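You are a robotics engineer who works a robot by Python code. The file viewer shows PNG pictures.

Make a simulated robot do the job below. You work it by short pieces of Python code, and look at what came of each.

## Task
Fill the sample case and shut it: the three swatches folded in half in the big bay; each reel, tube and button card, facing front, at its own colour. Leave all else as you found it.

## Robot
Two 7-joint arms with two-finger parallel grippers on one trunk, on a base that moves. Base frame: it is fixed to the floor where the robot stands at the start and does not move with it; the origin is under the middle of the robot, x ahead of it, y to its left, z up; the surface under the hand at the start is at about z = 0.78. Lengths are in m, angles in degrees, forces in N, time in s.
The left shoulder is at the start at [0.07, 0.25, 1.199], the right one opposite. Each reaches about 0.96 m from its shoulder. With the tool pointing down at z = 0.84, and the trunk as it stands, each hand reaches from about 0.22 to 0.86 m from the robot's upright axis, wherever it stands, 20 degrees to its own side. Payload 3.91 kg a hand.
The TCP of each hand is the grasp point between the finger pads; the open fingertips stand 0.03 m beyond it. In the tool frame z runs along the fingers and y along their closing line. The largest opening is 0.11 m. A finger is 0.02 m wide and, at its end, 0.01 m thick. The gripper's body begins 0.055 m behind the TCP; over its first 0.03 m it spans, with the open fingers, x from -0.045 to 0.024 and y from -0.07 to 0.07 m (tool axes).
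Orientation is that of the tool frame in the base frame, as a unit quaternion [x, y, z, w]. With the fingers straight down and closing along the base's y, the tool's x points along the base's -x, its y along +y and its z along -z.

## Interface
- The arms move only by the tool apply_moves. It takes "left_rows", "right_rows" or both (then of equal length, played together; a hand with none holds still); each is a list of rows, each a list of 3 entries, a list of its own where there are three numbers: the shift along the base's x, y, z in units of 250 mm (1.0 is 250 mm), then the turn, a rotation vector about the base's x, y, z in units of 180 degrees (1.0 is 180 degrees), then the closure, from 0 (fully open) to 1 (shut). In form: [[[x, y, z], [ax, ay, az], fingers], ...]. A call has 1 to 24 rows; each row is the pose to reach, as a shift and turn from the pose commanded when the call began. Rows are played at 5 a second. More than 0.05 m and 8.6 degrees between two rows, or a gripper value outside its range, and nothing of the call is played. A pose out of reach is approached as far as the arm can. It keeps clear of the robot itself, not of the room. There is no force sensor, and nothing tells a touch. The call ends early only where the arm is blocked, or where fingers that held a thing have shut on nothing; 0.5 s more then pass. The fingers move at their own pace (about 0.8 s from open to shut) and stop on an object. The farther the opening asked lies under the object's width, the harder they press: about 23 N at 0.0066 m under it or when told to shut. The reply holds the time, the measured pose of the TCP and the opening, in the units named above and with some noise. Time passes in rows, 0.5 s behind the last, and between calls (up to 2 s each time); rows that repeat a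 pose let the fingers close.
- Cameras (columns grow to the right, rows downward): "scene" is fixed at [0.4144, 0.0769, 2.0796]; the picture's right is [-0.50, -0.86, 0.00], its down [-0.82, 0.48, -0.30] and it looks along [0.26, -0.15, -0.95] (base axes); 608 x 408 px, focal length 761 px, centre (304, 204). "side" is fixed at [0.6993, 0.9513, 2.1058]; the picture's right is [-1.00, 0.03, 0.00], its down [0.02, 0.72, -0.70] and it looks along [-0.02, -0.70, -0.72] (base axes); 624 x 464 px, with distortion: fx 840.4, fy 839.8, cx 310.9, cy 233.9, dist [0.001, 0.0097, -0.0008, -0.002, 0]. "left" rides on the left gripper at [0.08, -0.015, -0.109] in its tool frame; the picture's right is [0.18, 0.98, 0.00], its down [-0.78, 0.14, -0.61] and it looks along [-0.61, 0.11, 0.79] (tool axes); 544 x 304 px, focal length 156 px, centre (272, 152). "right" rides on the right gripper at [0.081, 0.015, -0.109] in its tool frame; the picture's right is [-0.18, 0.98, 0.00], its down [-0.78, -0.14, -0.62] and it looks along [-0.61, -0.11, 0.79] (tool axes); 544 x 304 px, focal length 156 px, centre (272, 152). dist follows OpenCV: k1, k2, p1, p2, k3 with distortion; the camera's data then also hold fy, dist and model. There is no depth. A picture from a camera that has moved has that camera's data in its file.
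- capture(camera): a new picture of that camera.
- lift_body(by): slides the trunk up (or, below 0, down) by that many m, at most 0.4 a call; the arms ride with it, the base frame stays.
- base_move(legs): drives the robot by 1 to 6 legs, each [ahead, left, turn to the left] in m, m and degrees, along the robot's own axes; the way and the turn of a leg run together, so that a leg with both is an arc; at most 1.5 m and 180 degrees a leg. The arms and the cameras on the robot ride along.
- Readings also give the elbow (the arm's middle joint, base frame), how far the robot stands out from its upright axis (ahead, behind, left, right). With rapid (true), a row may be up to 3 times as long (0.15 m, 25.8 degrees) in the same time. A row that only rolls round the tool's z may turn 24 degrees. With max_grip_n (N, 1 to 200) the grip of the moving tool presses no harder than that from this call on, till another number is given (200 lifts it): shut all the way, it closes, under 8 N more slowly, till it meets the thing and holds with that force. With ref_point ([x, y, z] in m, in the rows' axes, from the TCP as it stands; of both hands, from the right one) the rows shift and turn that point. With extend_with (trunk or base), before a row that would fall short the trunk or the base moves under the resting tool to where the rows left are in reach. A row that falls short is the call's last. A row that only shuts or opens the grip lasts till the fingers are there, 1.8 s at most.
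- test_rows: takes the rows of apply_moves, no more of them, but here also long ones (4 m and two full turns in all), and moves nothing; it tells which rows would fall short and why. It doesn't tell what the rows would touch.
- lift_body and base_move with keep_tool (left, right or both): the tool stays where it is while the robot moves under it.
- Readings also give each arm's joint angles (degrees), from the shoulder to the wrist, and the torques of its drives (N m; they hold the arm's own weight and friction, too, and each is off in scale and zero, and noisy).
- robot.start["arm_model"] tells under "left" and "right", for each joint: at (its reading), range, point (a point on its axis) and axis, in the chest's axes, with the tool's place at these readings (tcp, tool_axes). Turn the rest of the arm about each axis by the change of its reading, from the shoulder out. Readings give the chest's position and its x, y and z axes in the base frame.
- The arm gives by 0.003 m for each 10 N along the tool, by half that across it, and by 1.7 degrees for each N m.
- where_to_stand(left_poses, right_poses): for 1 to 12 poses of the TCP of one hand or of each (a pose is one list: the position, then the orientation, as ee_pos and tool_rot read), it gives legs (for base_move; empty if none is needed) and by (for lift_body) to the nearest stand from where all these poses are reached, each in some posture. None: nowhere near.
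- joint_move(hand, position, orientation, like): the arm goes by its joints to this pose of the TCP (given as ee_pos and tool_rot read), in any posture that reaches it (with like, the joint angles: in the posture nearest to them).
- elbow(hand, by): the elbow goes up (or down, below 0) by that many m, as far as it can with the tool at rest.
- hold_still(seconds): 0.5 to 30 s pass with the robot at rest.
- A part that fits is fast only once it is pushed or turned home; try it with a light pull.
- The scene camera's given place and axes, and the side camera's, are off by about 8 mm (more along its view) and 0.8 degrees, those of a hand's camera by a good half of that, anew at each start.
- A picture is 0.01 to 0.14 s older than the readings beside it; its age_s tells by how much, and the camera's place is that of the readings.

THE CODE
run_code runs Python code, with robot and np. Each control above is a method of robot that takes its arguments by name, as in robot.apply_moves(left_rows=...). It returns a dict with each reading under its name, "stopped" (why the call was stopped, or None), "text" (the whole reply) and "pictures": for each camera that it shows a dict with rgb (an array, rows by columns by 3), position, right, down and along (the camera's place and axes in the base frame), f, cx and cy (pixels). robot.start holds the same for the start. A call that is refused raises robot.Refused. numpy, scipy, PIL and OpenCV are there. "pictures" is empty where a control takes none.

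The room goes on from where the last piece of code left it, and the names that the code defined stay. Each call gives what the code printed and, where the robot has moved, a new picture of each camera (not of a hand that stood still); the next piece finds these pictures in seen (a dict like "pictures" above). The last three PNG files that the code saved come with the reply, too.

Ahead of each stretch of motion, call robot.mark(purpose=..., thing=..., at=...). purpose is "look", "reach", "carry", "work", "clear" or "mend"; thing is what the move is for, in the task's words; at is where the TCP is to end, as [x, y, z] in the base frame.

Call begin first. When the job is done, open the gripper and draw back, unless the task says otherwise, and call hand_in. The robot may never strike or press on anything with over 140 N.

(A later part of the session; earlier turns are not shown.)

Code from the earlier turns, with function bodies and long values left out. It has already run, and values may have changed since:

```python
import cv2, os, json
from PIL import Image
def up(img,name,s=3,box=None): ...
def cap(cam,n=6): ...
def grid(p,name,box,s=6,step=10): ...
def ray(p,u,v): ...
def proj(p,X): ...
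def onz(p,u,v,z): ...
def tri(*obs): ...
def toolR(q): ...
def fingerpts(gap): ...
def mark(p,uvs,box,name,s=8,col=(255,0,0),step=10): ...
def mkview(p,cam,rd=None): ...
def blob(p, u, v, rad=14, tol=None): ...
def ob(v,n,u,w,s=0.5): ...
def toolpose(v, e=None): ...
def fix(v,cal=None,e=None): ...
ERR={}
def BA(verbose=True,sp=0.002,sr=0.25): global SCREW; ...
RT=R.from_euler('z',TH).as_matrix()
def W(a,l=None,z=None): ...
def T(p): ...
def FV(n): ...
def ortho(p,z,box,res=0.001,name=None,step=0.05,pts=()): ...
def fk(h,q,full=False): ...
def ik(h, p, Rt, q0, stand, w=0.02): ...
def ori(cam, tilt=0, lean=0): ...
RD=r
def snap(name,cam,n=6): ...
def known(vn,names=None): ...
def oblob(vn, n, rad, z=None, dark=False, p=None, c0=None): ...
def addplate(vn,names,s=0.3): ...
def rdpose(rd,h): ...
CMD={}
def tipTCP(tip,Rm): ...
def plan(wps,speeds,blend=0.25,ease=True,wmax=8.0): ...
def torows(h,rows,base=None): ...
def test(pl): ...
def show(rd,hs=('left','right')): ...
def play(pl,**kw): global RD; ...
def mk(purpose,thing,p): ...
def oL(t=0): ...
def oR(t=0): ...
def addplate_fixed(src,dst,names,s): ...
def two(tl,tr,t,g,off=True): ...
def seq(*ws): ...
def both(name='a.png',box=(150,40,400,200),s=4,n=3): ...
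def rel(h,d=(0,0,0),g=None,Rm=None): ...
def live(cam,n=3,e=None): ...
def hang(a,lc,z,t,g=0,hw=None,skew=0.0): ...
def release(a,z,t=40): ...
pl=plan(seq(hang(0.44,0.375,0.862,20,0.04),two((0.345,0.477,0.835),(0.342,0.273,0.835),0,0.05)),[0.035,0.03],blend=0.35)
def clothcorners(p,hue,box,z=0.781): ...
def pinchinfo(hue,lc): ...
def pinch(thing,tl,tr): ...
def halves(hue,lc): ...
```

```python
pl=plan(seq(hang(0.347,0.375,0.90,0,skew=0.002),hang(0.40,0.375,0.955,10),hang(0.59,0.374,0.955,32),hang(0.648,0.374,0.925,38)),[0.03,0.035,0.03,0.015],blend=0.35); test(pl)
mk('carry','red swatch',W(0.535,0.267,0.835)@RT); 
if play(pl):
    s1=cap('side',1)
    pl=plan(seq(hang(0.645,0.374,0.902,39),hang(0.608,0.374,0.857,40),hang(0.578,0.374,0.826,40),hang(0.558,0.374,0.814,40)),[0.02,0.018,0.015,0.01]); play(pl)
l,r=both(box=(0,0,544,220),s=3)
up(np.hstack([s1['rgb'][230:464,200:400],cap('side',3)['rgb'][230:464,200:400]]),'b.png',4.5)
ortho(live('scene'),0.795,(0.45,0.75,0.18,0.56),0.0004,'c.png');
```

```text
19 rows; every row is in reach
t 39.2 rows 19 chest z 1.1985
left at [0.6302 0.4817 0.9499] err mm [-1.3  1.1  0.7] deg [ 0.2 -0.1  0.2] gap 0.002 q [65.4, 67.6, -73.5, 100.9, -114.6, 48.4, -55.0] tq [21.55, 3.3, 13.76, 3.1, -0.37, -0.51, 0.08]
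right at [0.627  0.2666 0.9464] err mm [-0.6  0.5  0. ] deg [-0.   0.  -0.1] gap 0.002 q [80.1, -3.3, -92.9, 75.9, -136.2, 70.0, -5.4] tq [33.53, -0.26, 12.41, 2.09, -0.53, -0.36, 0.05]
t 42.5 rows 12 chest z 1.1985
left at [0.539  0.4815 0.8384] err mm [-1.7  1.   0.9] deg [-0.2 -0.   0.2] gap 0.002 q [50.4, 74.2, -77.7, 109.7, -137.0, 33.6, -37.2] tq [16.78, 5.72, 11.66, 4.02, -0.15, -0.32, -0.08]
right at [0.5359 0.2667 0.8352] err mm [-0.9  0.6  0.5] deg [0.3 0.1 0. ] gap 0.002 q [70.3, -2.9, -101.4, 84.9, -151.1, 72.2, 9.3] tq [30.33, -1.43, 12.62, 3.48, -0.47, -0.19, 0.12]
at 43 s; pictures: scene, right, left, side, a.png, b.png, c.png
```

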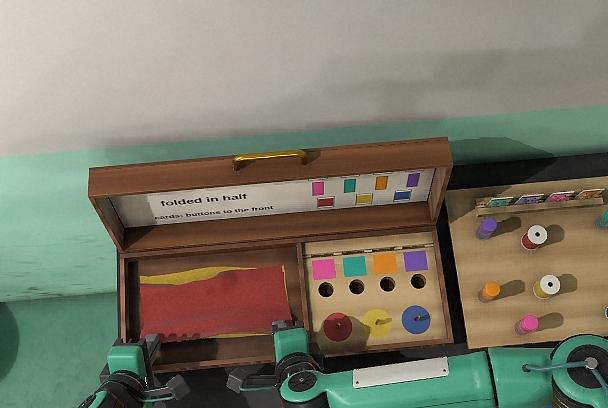

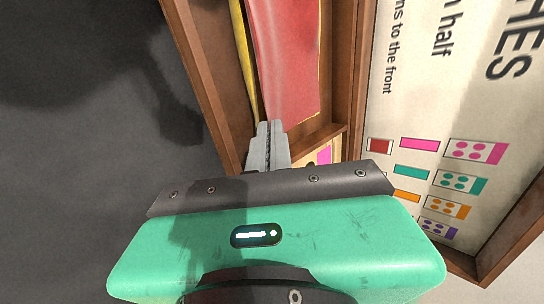

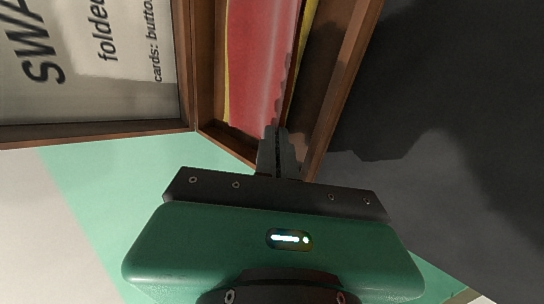

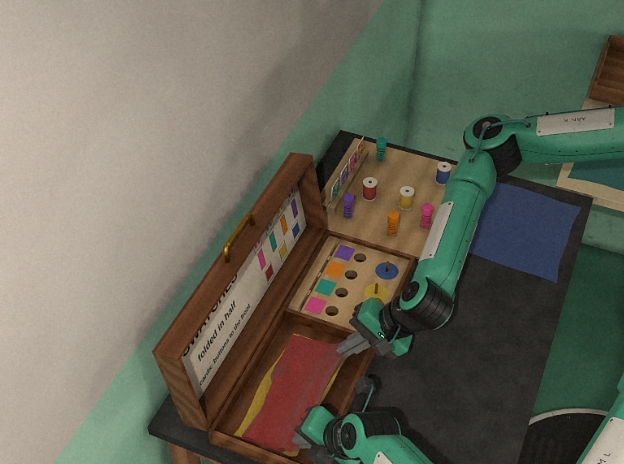

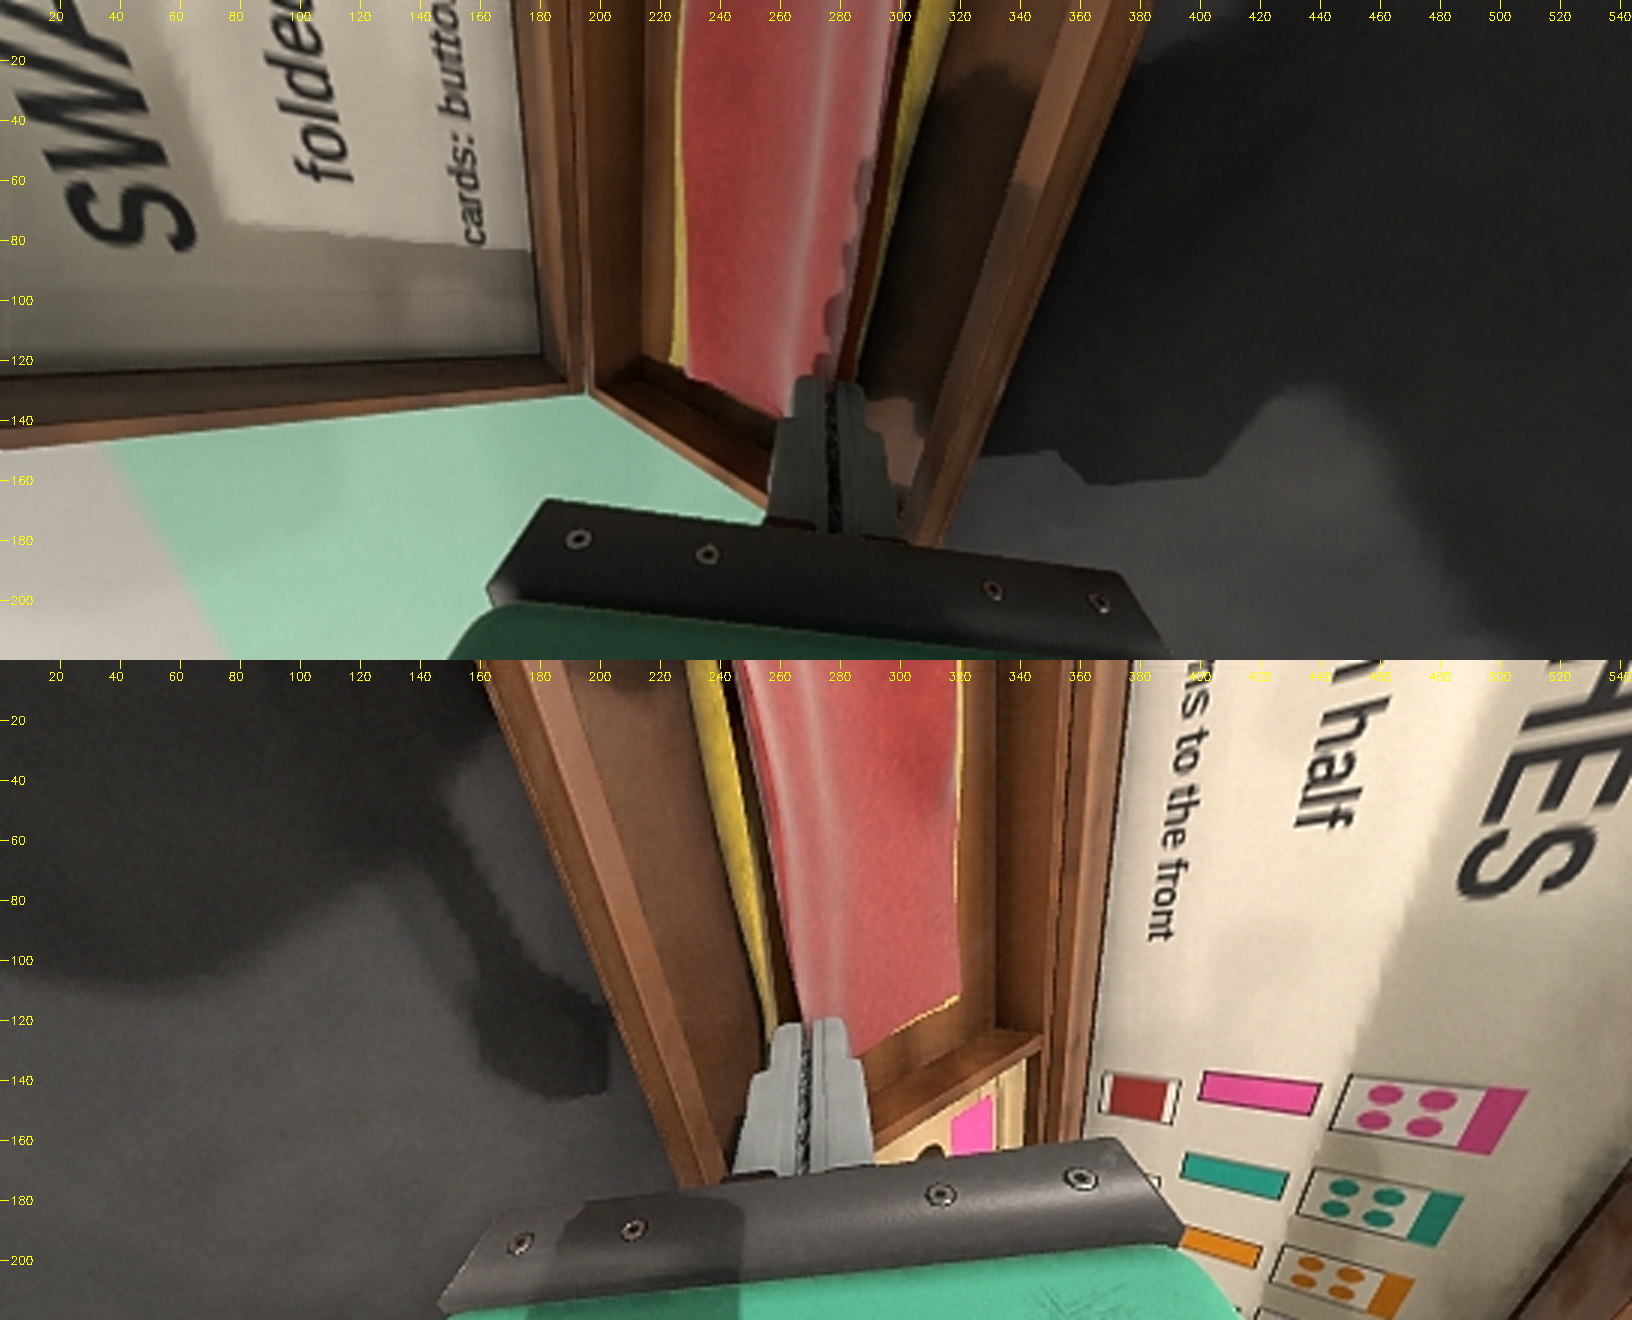

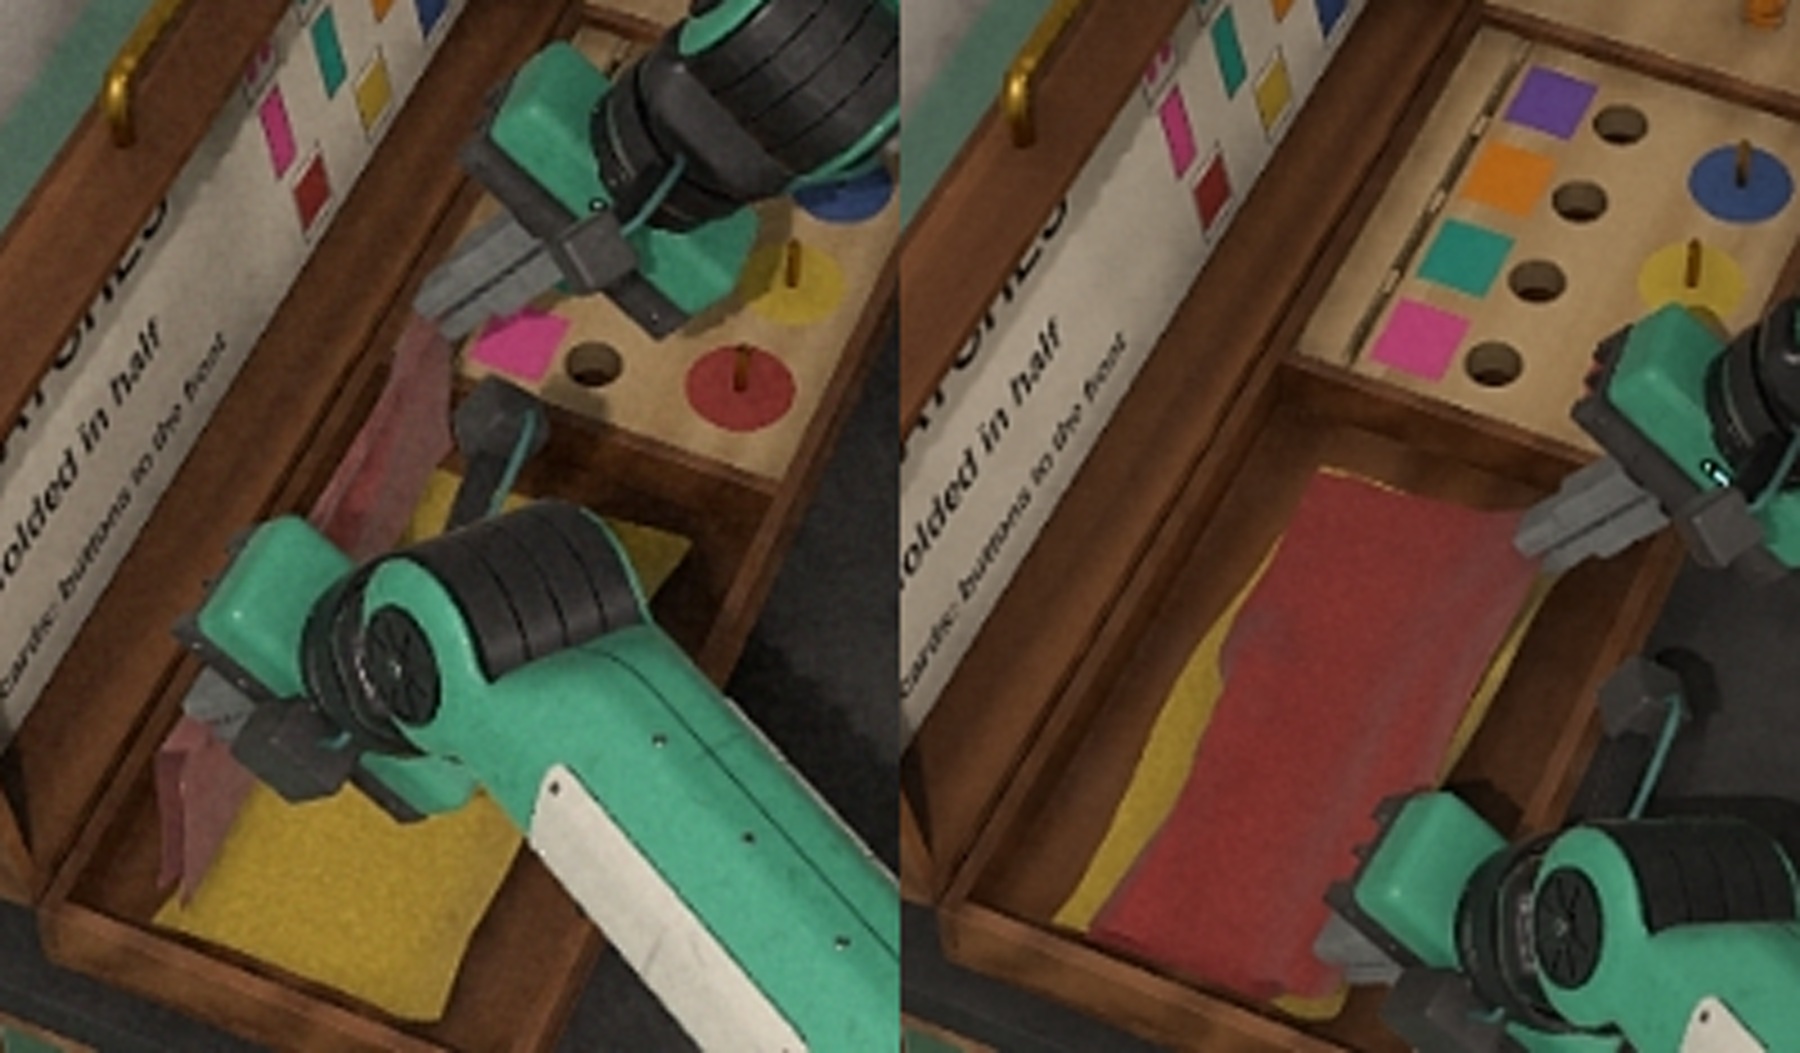

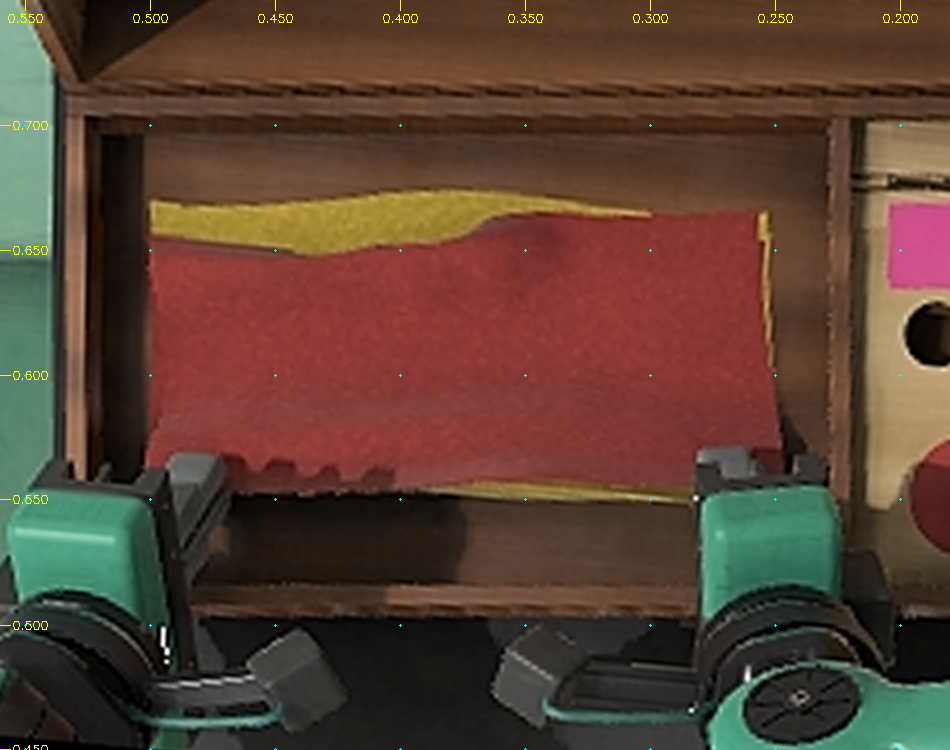

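```python
s2=cap('side',10); grid(s2,'a.png',(225,325,355,464),10)
l=cap('left',6); grid(l,'b.png',(200,0,320,150),9)
```

```text
at 43 s; pictures: a.png, b.png
```

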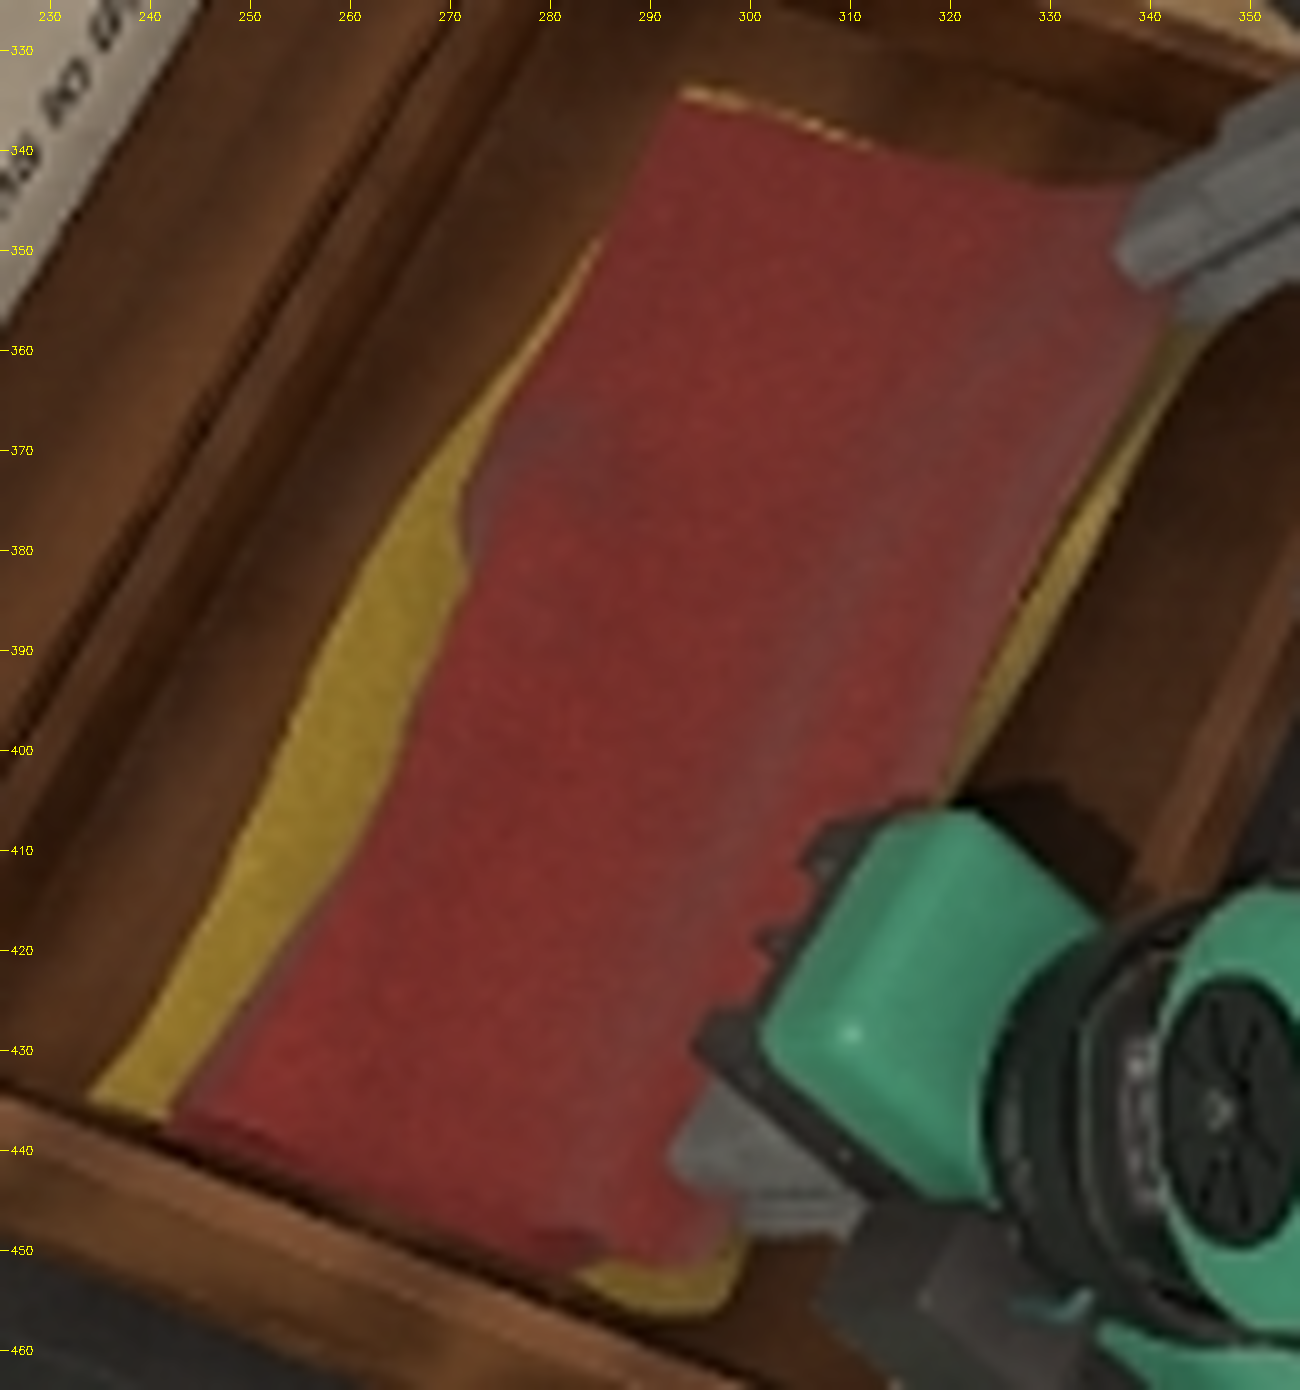

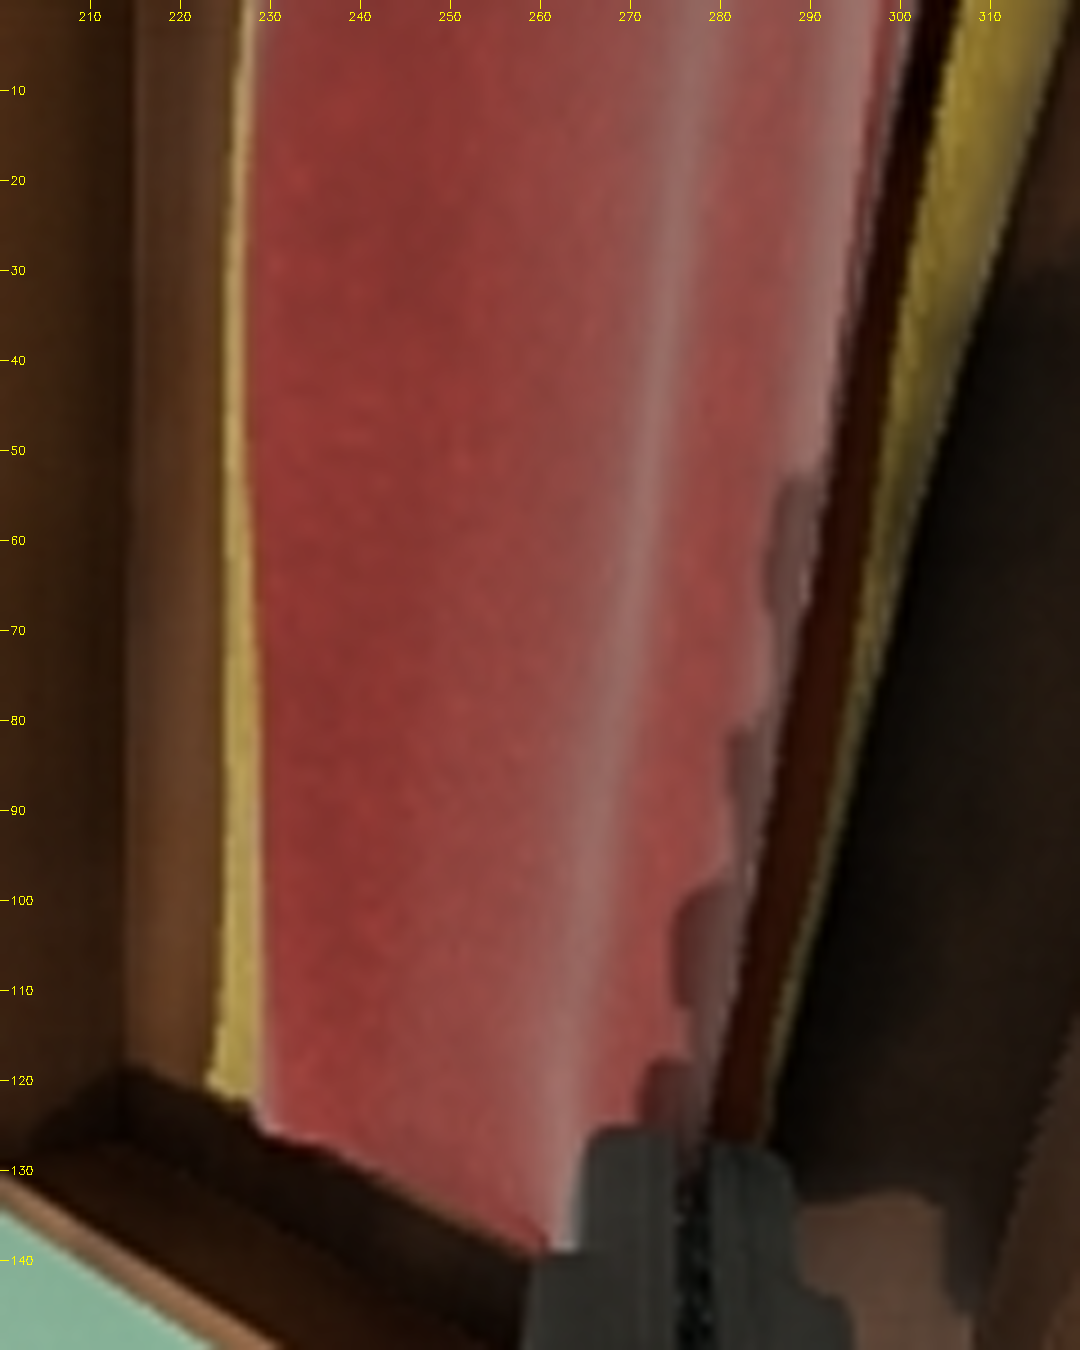

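```python
pl=plan(seq(hang(0.59,0.374,0.865,38),hang(0.635,0.374,0.918,35),hang(0.672,0.374,0.917,33)),[0.025,0.025,0.015]); test(pl)
mk('mend','red swatch',pl['right'][-1][0]); play(pl)
s2=cap('side',6); grid(s2,'a.png',(205,280,355,464),8)
l,r=both('b.png',box=(170,0,380,160),s=5)
```

```text
10 rows; every row is in reach
t 44.9 rows 10 chest z 1.1984
left at [0.6561 0.4815 0.9434] err mm [-1.5  1.   0.7] deg [0.2 0.2 0.3] gap 0.002 q [68.7, 62.9, -75.0, 93.4, -108.6, 53.1, -59.9] tq [24.35, 2.08, 13.46, 3.25, -0.3, -0.59, 0.03]
right at [0.6531 0.2671 0.9406] err mm [-0.6  1.   0.7] deg [0.  0.3 0.2] gap 0.002 q [79.6, -5.1, -90.5, 67.6, -129.5, 67.9, -13.4] tq [34.85, 0.05, 11.56, 2.07, -0.44, -0.61, 0.04]
at 46 s; pictures: scene, right, left, side, a.png, b.png
```

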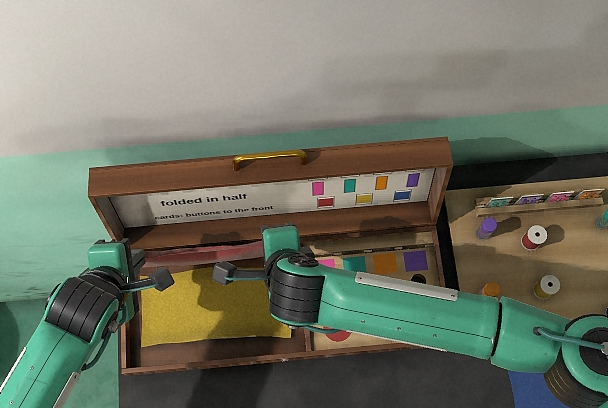

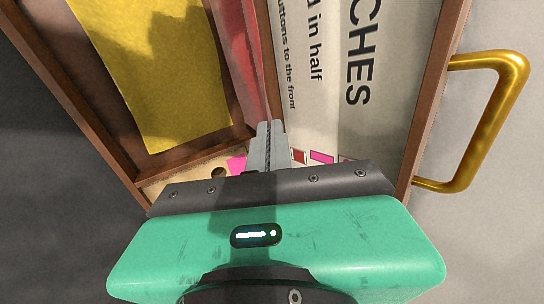

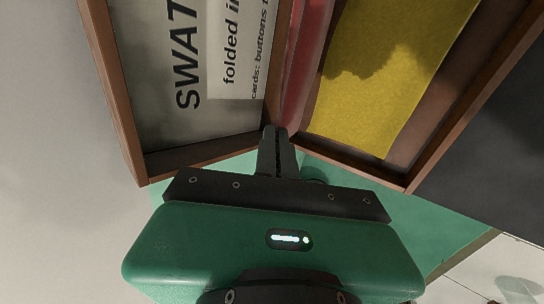

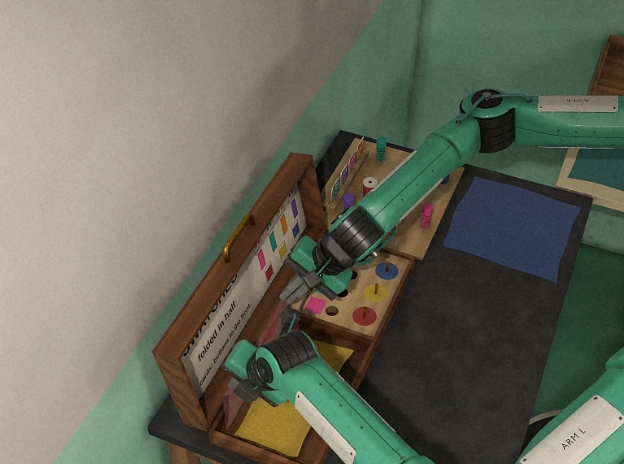

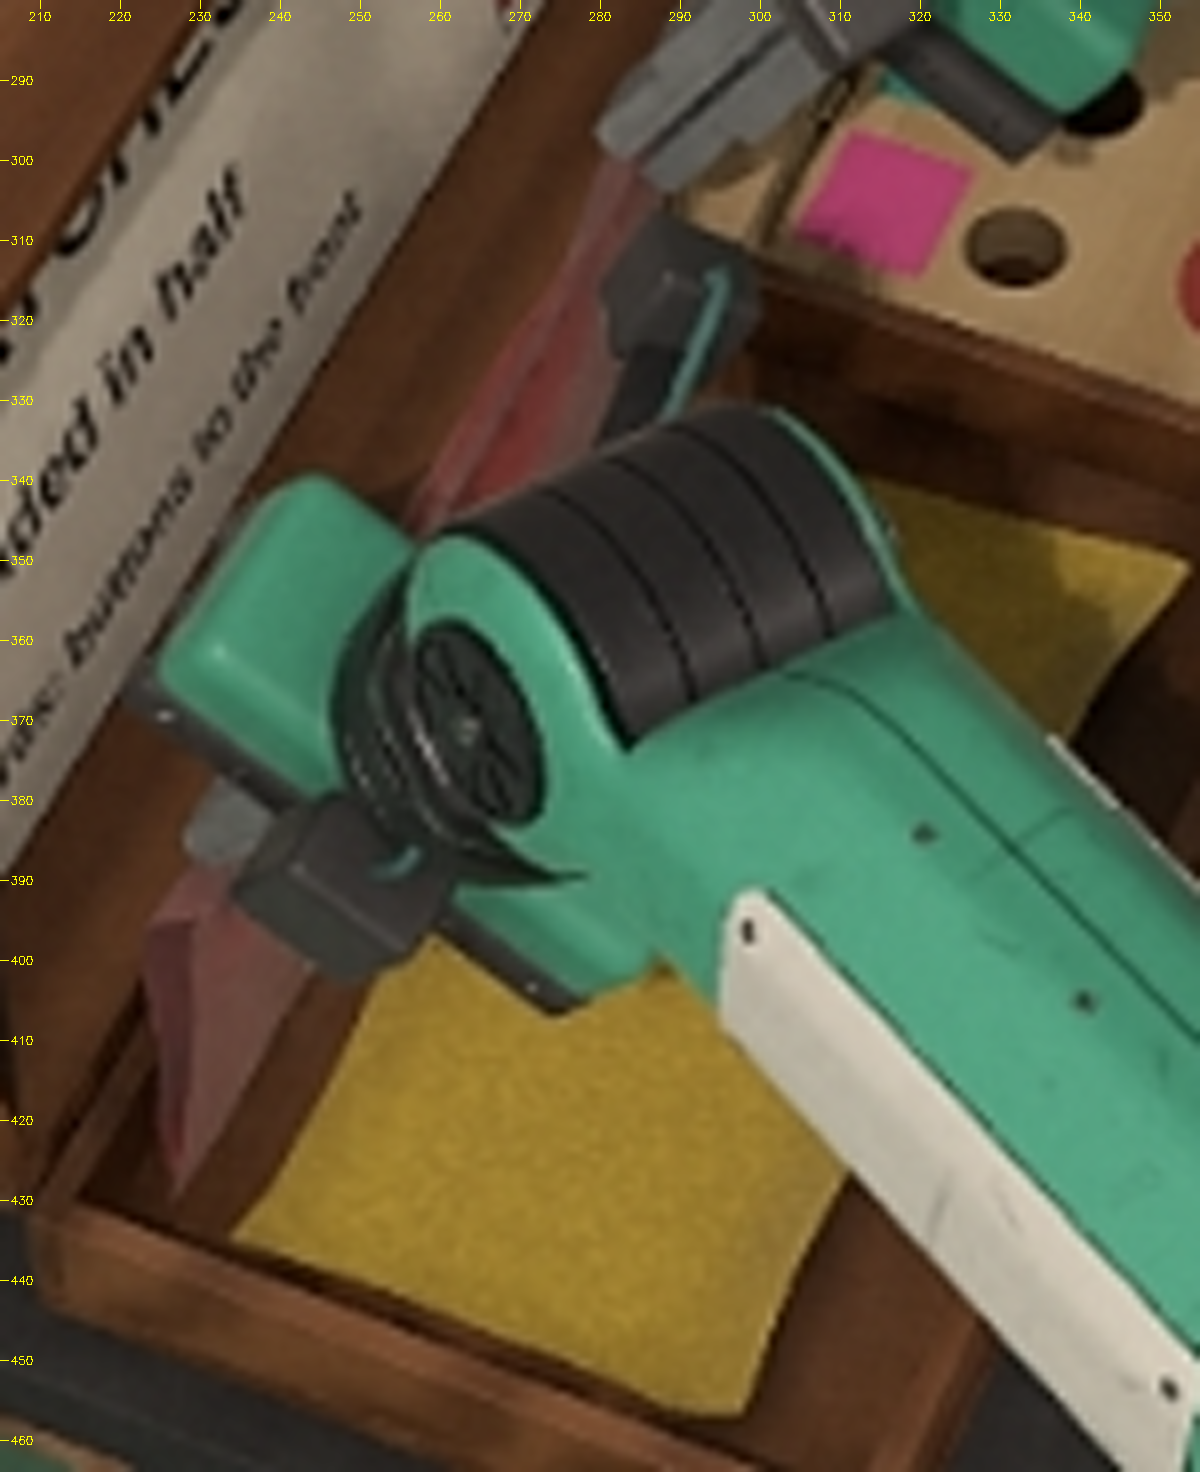

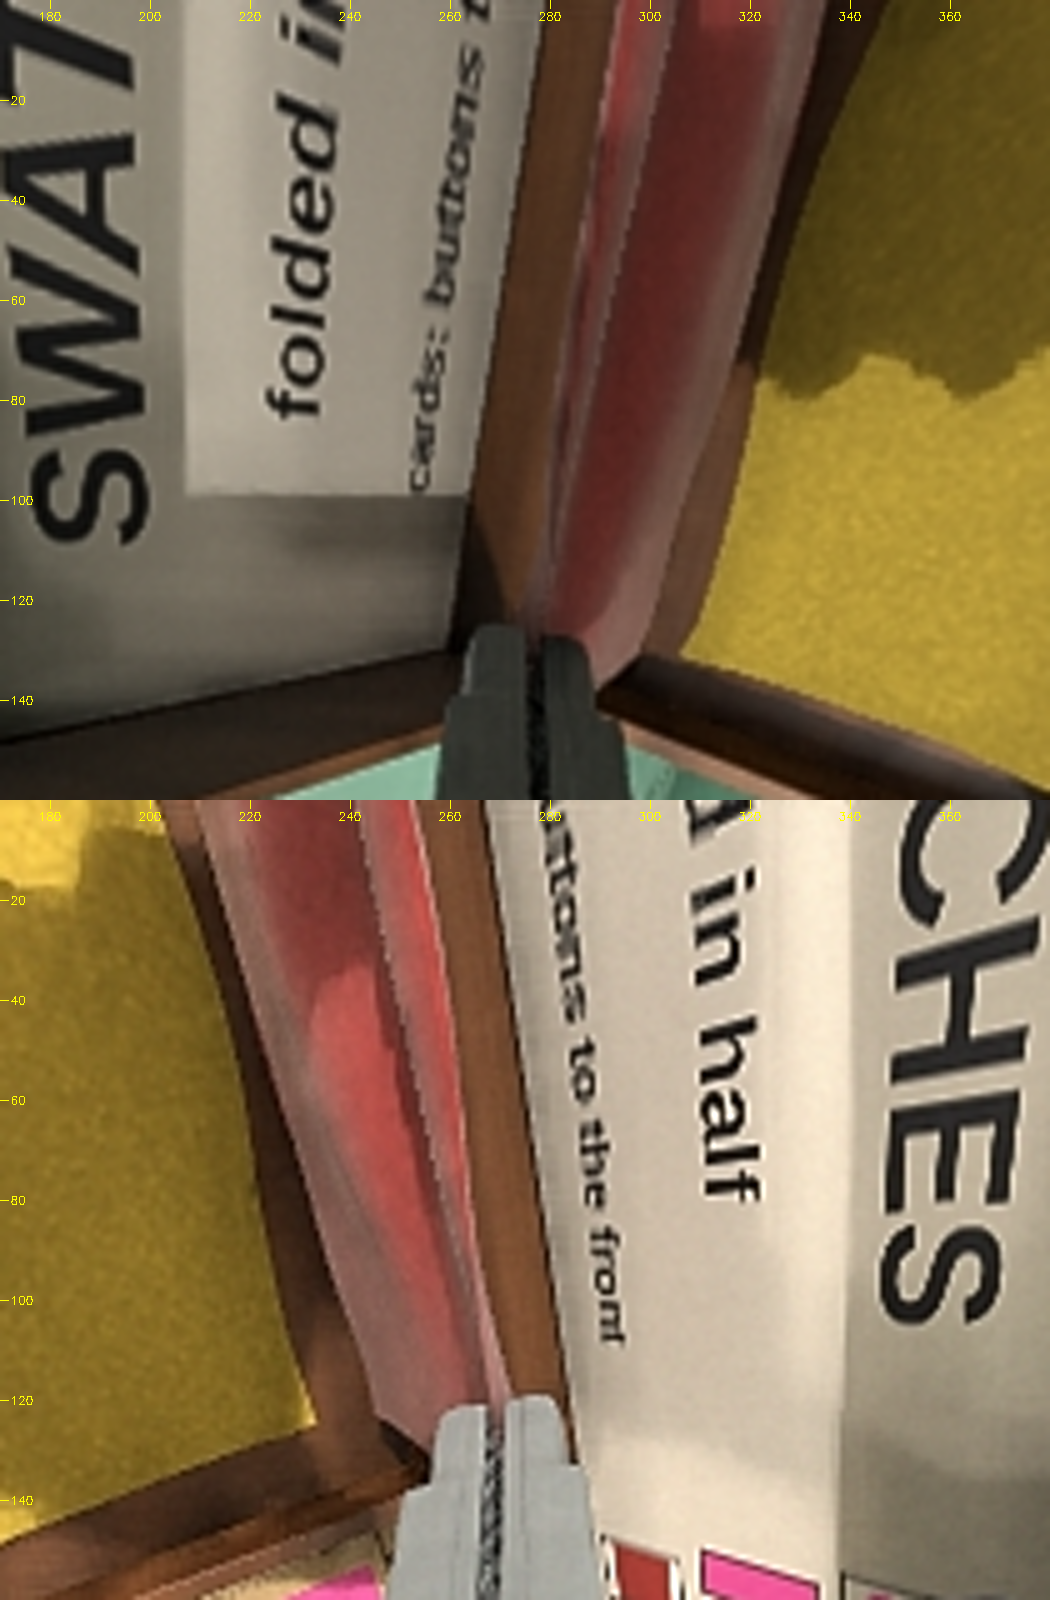

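```python
def onl(p,u,v,l):
    o,d=ray(p,u,v); o,d=T(o),T(d); return o+d*(l-o[1])/d[1]
def ona(p,u,v,a):
    o,d=ray(p,u,v); o,d=T(o),T(d); return o+d*(a-o[0])/d[0]
print(onl(FV('sd'),227,430,0.499),onl(FV('sd'),234,435,0.50))
pl=plan(seq(hang(0.668,0.374,0.909,33),hang(0.642,0.374,0.896,35),hang(0.613,0.374,0.873,37),hang(0.584,0.374,0.842,39),hang(0.558,0.374,0.815,40)),[0.012,0.016,0.016,0.016,0.013]); test(pl)
mk('mend','red swatch',pl['right'][-1][0]); play(pl)
s2=cap('side',6); grid(s2,'a.png',(215,320,365,464),8)
ortho(live('scene'),0.795,(0.45,0.75,0.18,0.56),0.0004,'c.png');
```

```text
[0.6842 0.499  0.7981] [0.6702 0.5    0.792 ]
13 rows; every row is in reach
t 48.5 rows 13 chest z 1.1983
left at [0.5394 0.4818 0.8393] err mm [-1.3  1.3  0.8] deg [-0.1  0.2 -0.1] gap 0.002 q [49.9, 74.2, -76.9, 109.8, -136.1, 34.0, -38.3] tq [15.47, 5.45, 11.9, 3.85, -0.37, -0.48, -0.04]
right at [0.5357 0.2669 0.8367] err mm [-1.1  0.8  1. ] deg [0.1 0.2 0.1] gap 0.002 q [70.5, -3.0, -101.3, 84.9, -150.9, 72.2, 9.1] tq [30.77, -3.17, 12.24, 3.47, -0.51, -0.1, -0.08]
at 49 s; pictures: scene, right, left, side, a.png, c.png
```

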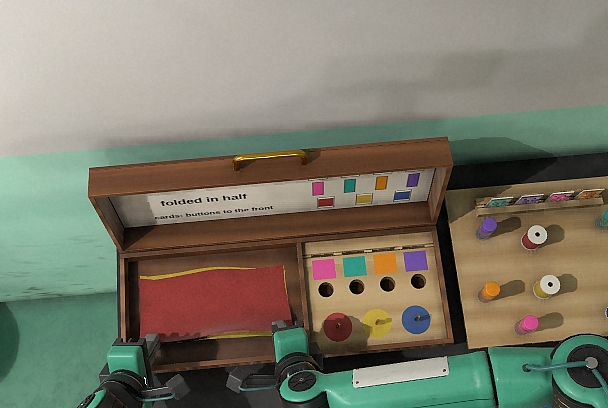

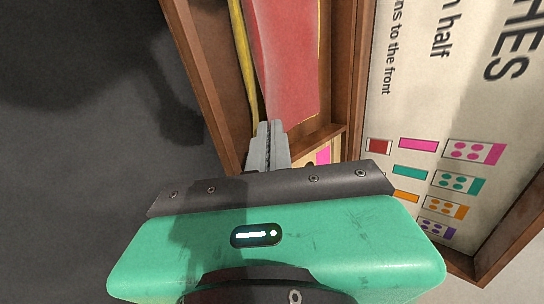

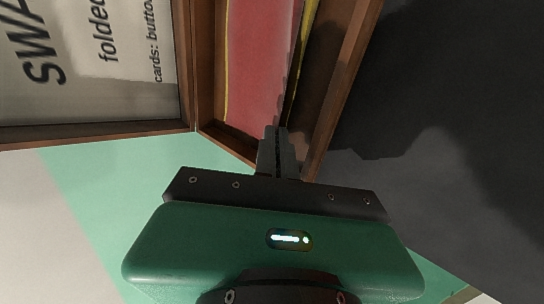

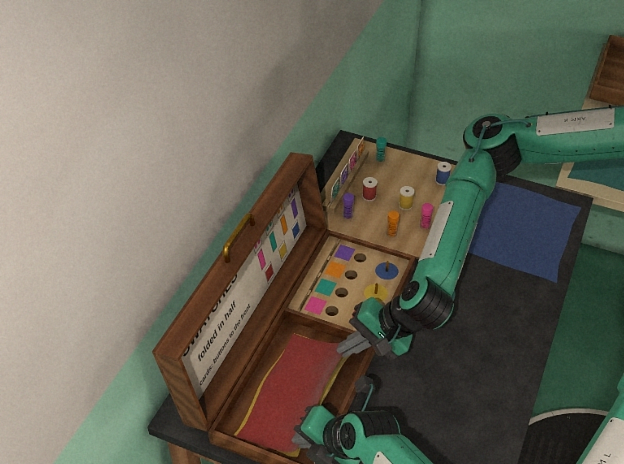

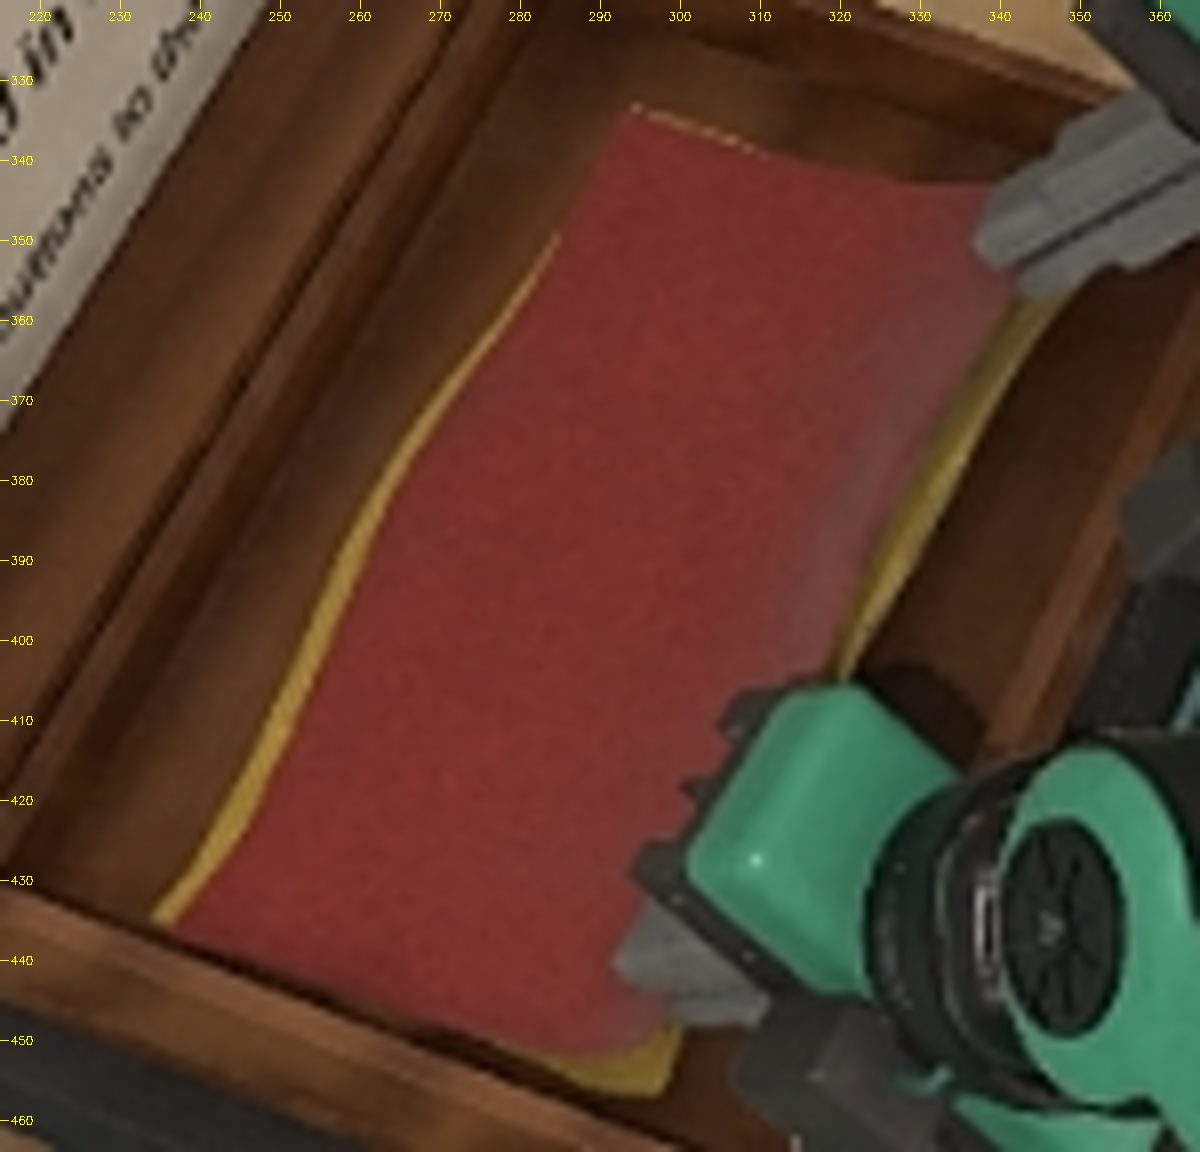

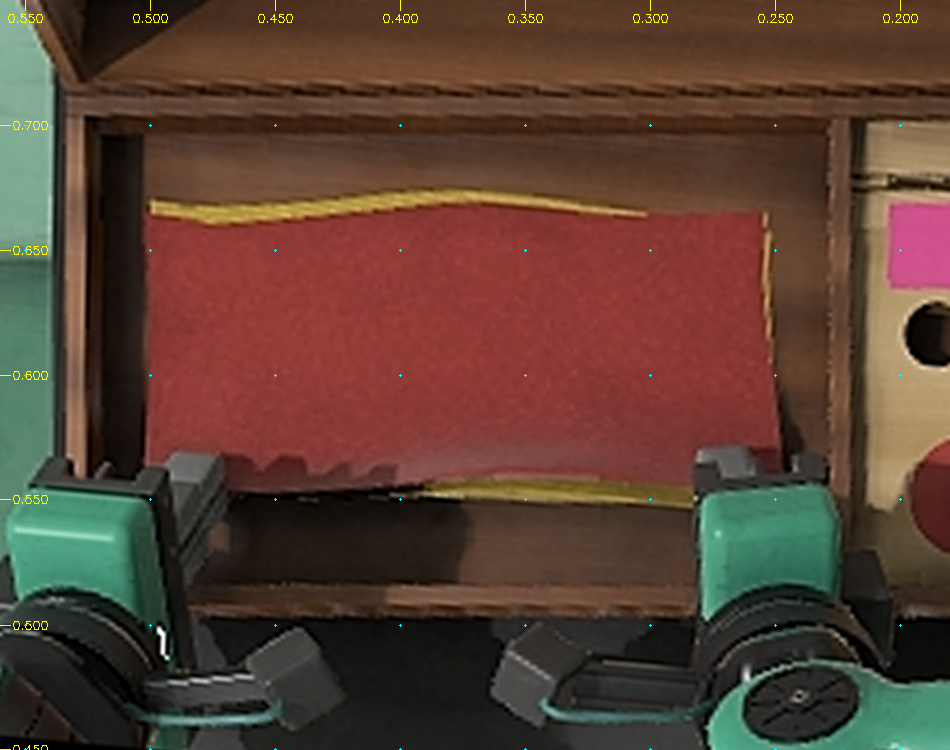

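```python
pl=release(0.555,0.812)
mk('clear','red swatch',pl['right'][-1][0]); play(pl)
l,r=both('b.png',box=(170,0,380,160),s=5)
pl=plan(seq(hang(0.42,0.29,0.875,18,0.035),hang(0.36,-0.12,0.87,3,0.05),two((0.346,-0.122,0.835),(0.342,-0.326,0.835),0,0.05)),[0.04,0.045,0.035],blend=0.35); test(pl)
mk('reach','blue swatch',pl['right'][-1][0]); play(pl)
pinchinfo(112,-0.224)
ortho(live('scene'),0.795,(0.45,0.75,0.18,0.56),0.0004,'c.png');
```

```text
t 50.8 rows 9 chest z 1.1983
left at [0.5048 0.4814 0.8879] err mm [-1.3  0.9  0.6] deg [0.  0.1 0.1] gap 0.0191 q [53.1, 80.1, -75.2, 117.8, -127.0, 40.9, -42.0] tq [14.43, 4.7, 12.37, 2.79, -0.12, -0.48, 0.01]
right at [0.5011 0.2669 0.8855] err mm [-1.2  0.8  1. ] deg [-0.1 -0.2  0.1] gap 0.0201 q [73.5, -2.2, -97.7, 92.7, -144.5, 79.3, 9.0] tq [30.37, -0.95, 12.67, 3.33, -0.41, -0.16, -0.1]
19 rows; every row is in reach
t 55.7 rows 19 chest z 1.1983
left at [ 0.3468 -0.1167  0.8666] err mm [-0.9  0.8  1.2] deg [-0.  -0.1  0.1] gap 0.0482 q [59.9, -3.7, -85.0, 97.9, -120.9, 90.1, 7.7] tq [24.43, -7.09, 11.74, 5.87, -0.07, -0.23, -0.03]
right at [ 0.3391 -0.3309  0.8639] err mm [-0.7  1.   1.3] deg [ 0.1 -0.   0. ] gap 0.0479 q [65.8, 88.2, -91.1, 125.4, -97.6, 63.7, -53.4] tq [12.21, 11.33, 10.05, 2.24, 0.21, -0.43, -0.07]
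left tip [ 0.3448 -0.1225  0.8351] corners [ 0.4682 -0.1022] [ 0.2227 -0.0945] len 0.2457 mid [ 0.3455 -0.0983]
right tip [ 0.3406 -0.326   0.8359] corners [ 0.465  -0.3485] [ 0.216  -0.3422] len 0.2490 mid [ 0.3405 -0.3454]
at 56 s; pictures: scene, right, left, side, b.png, a.png, c.png
```

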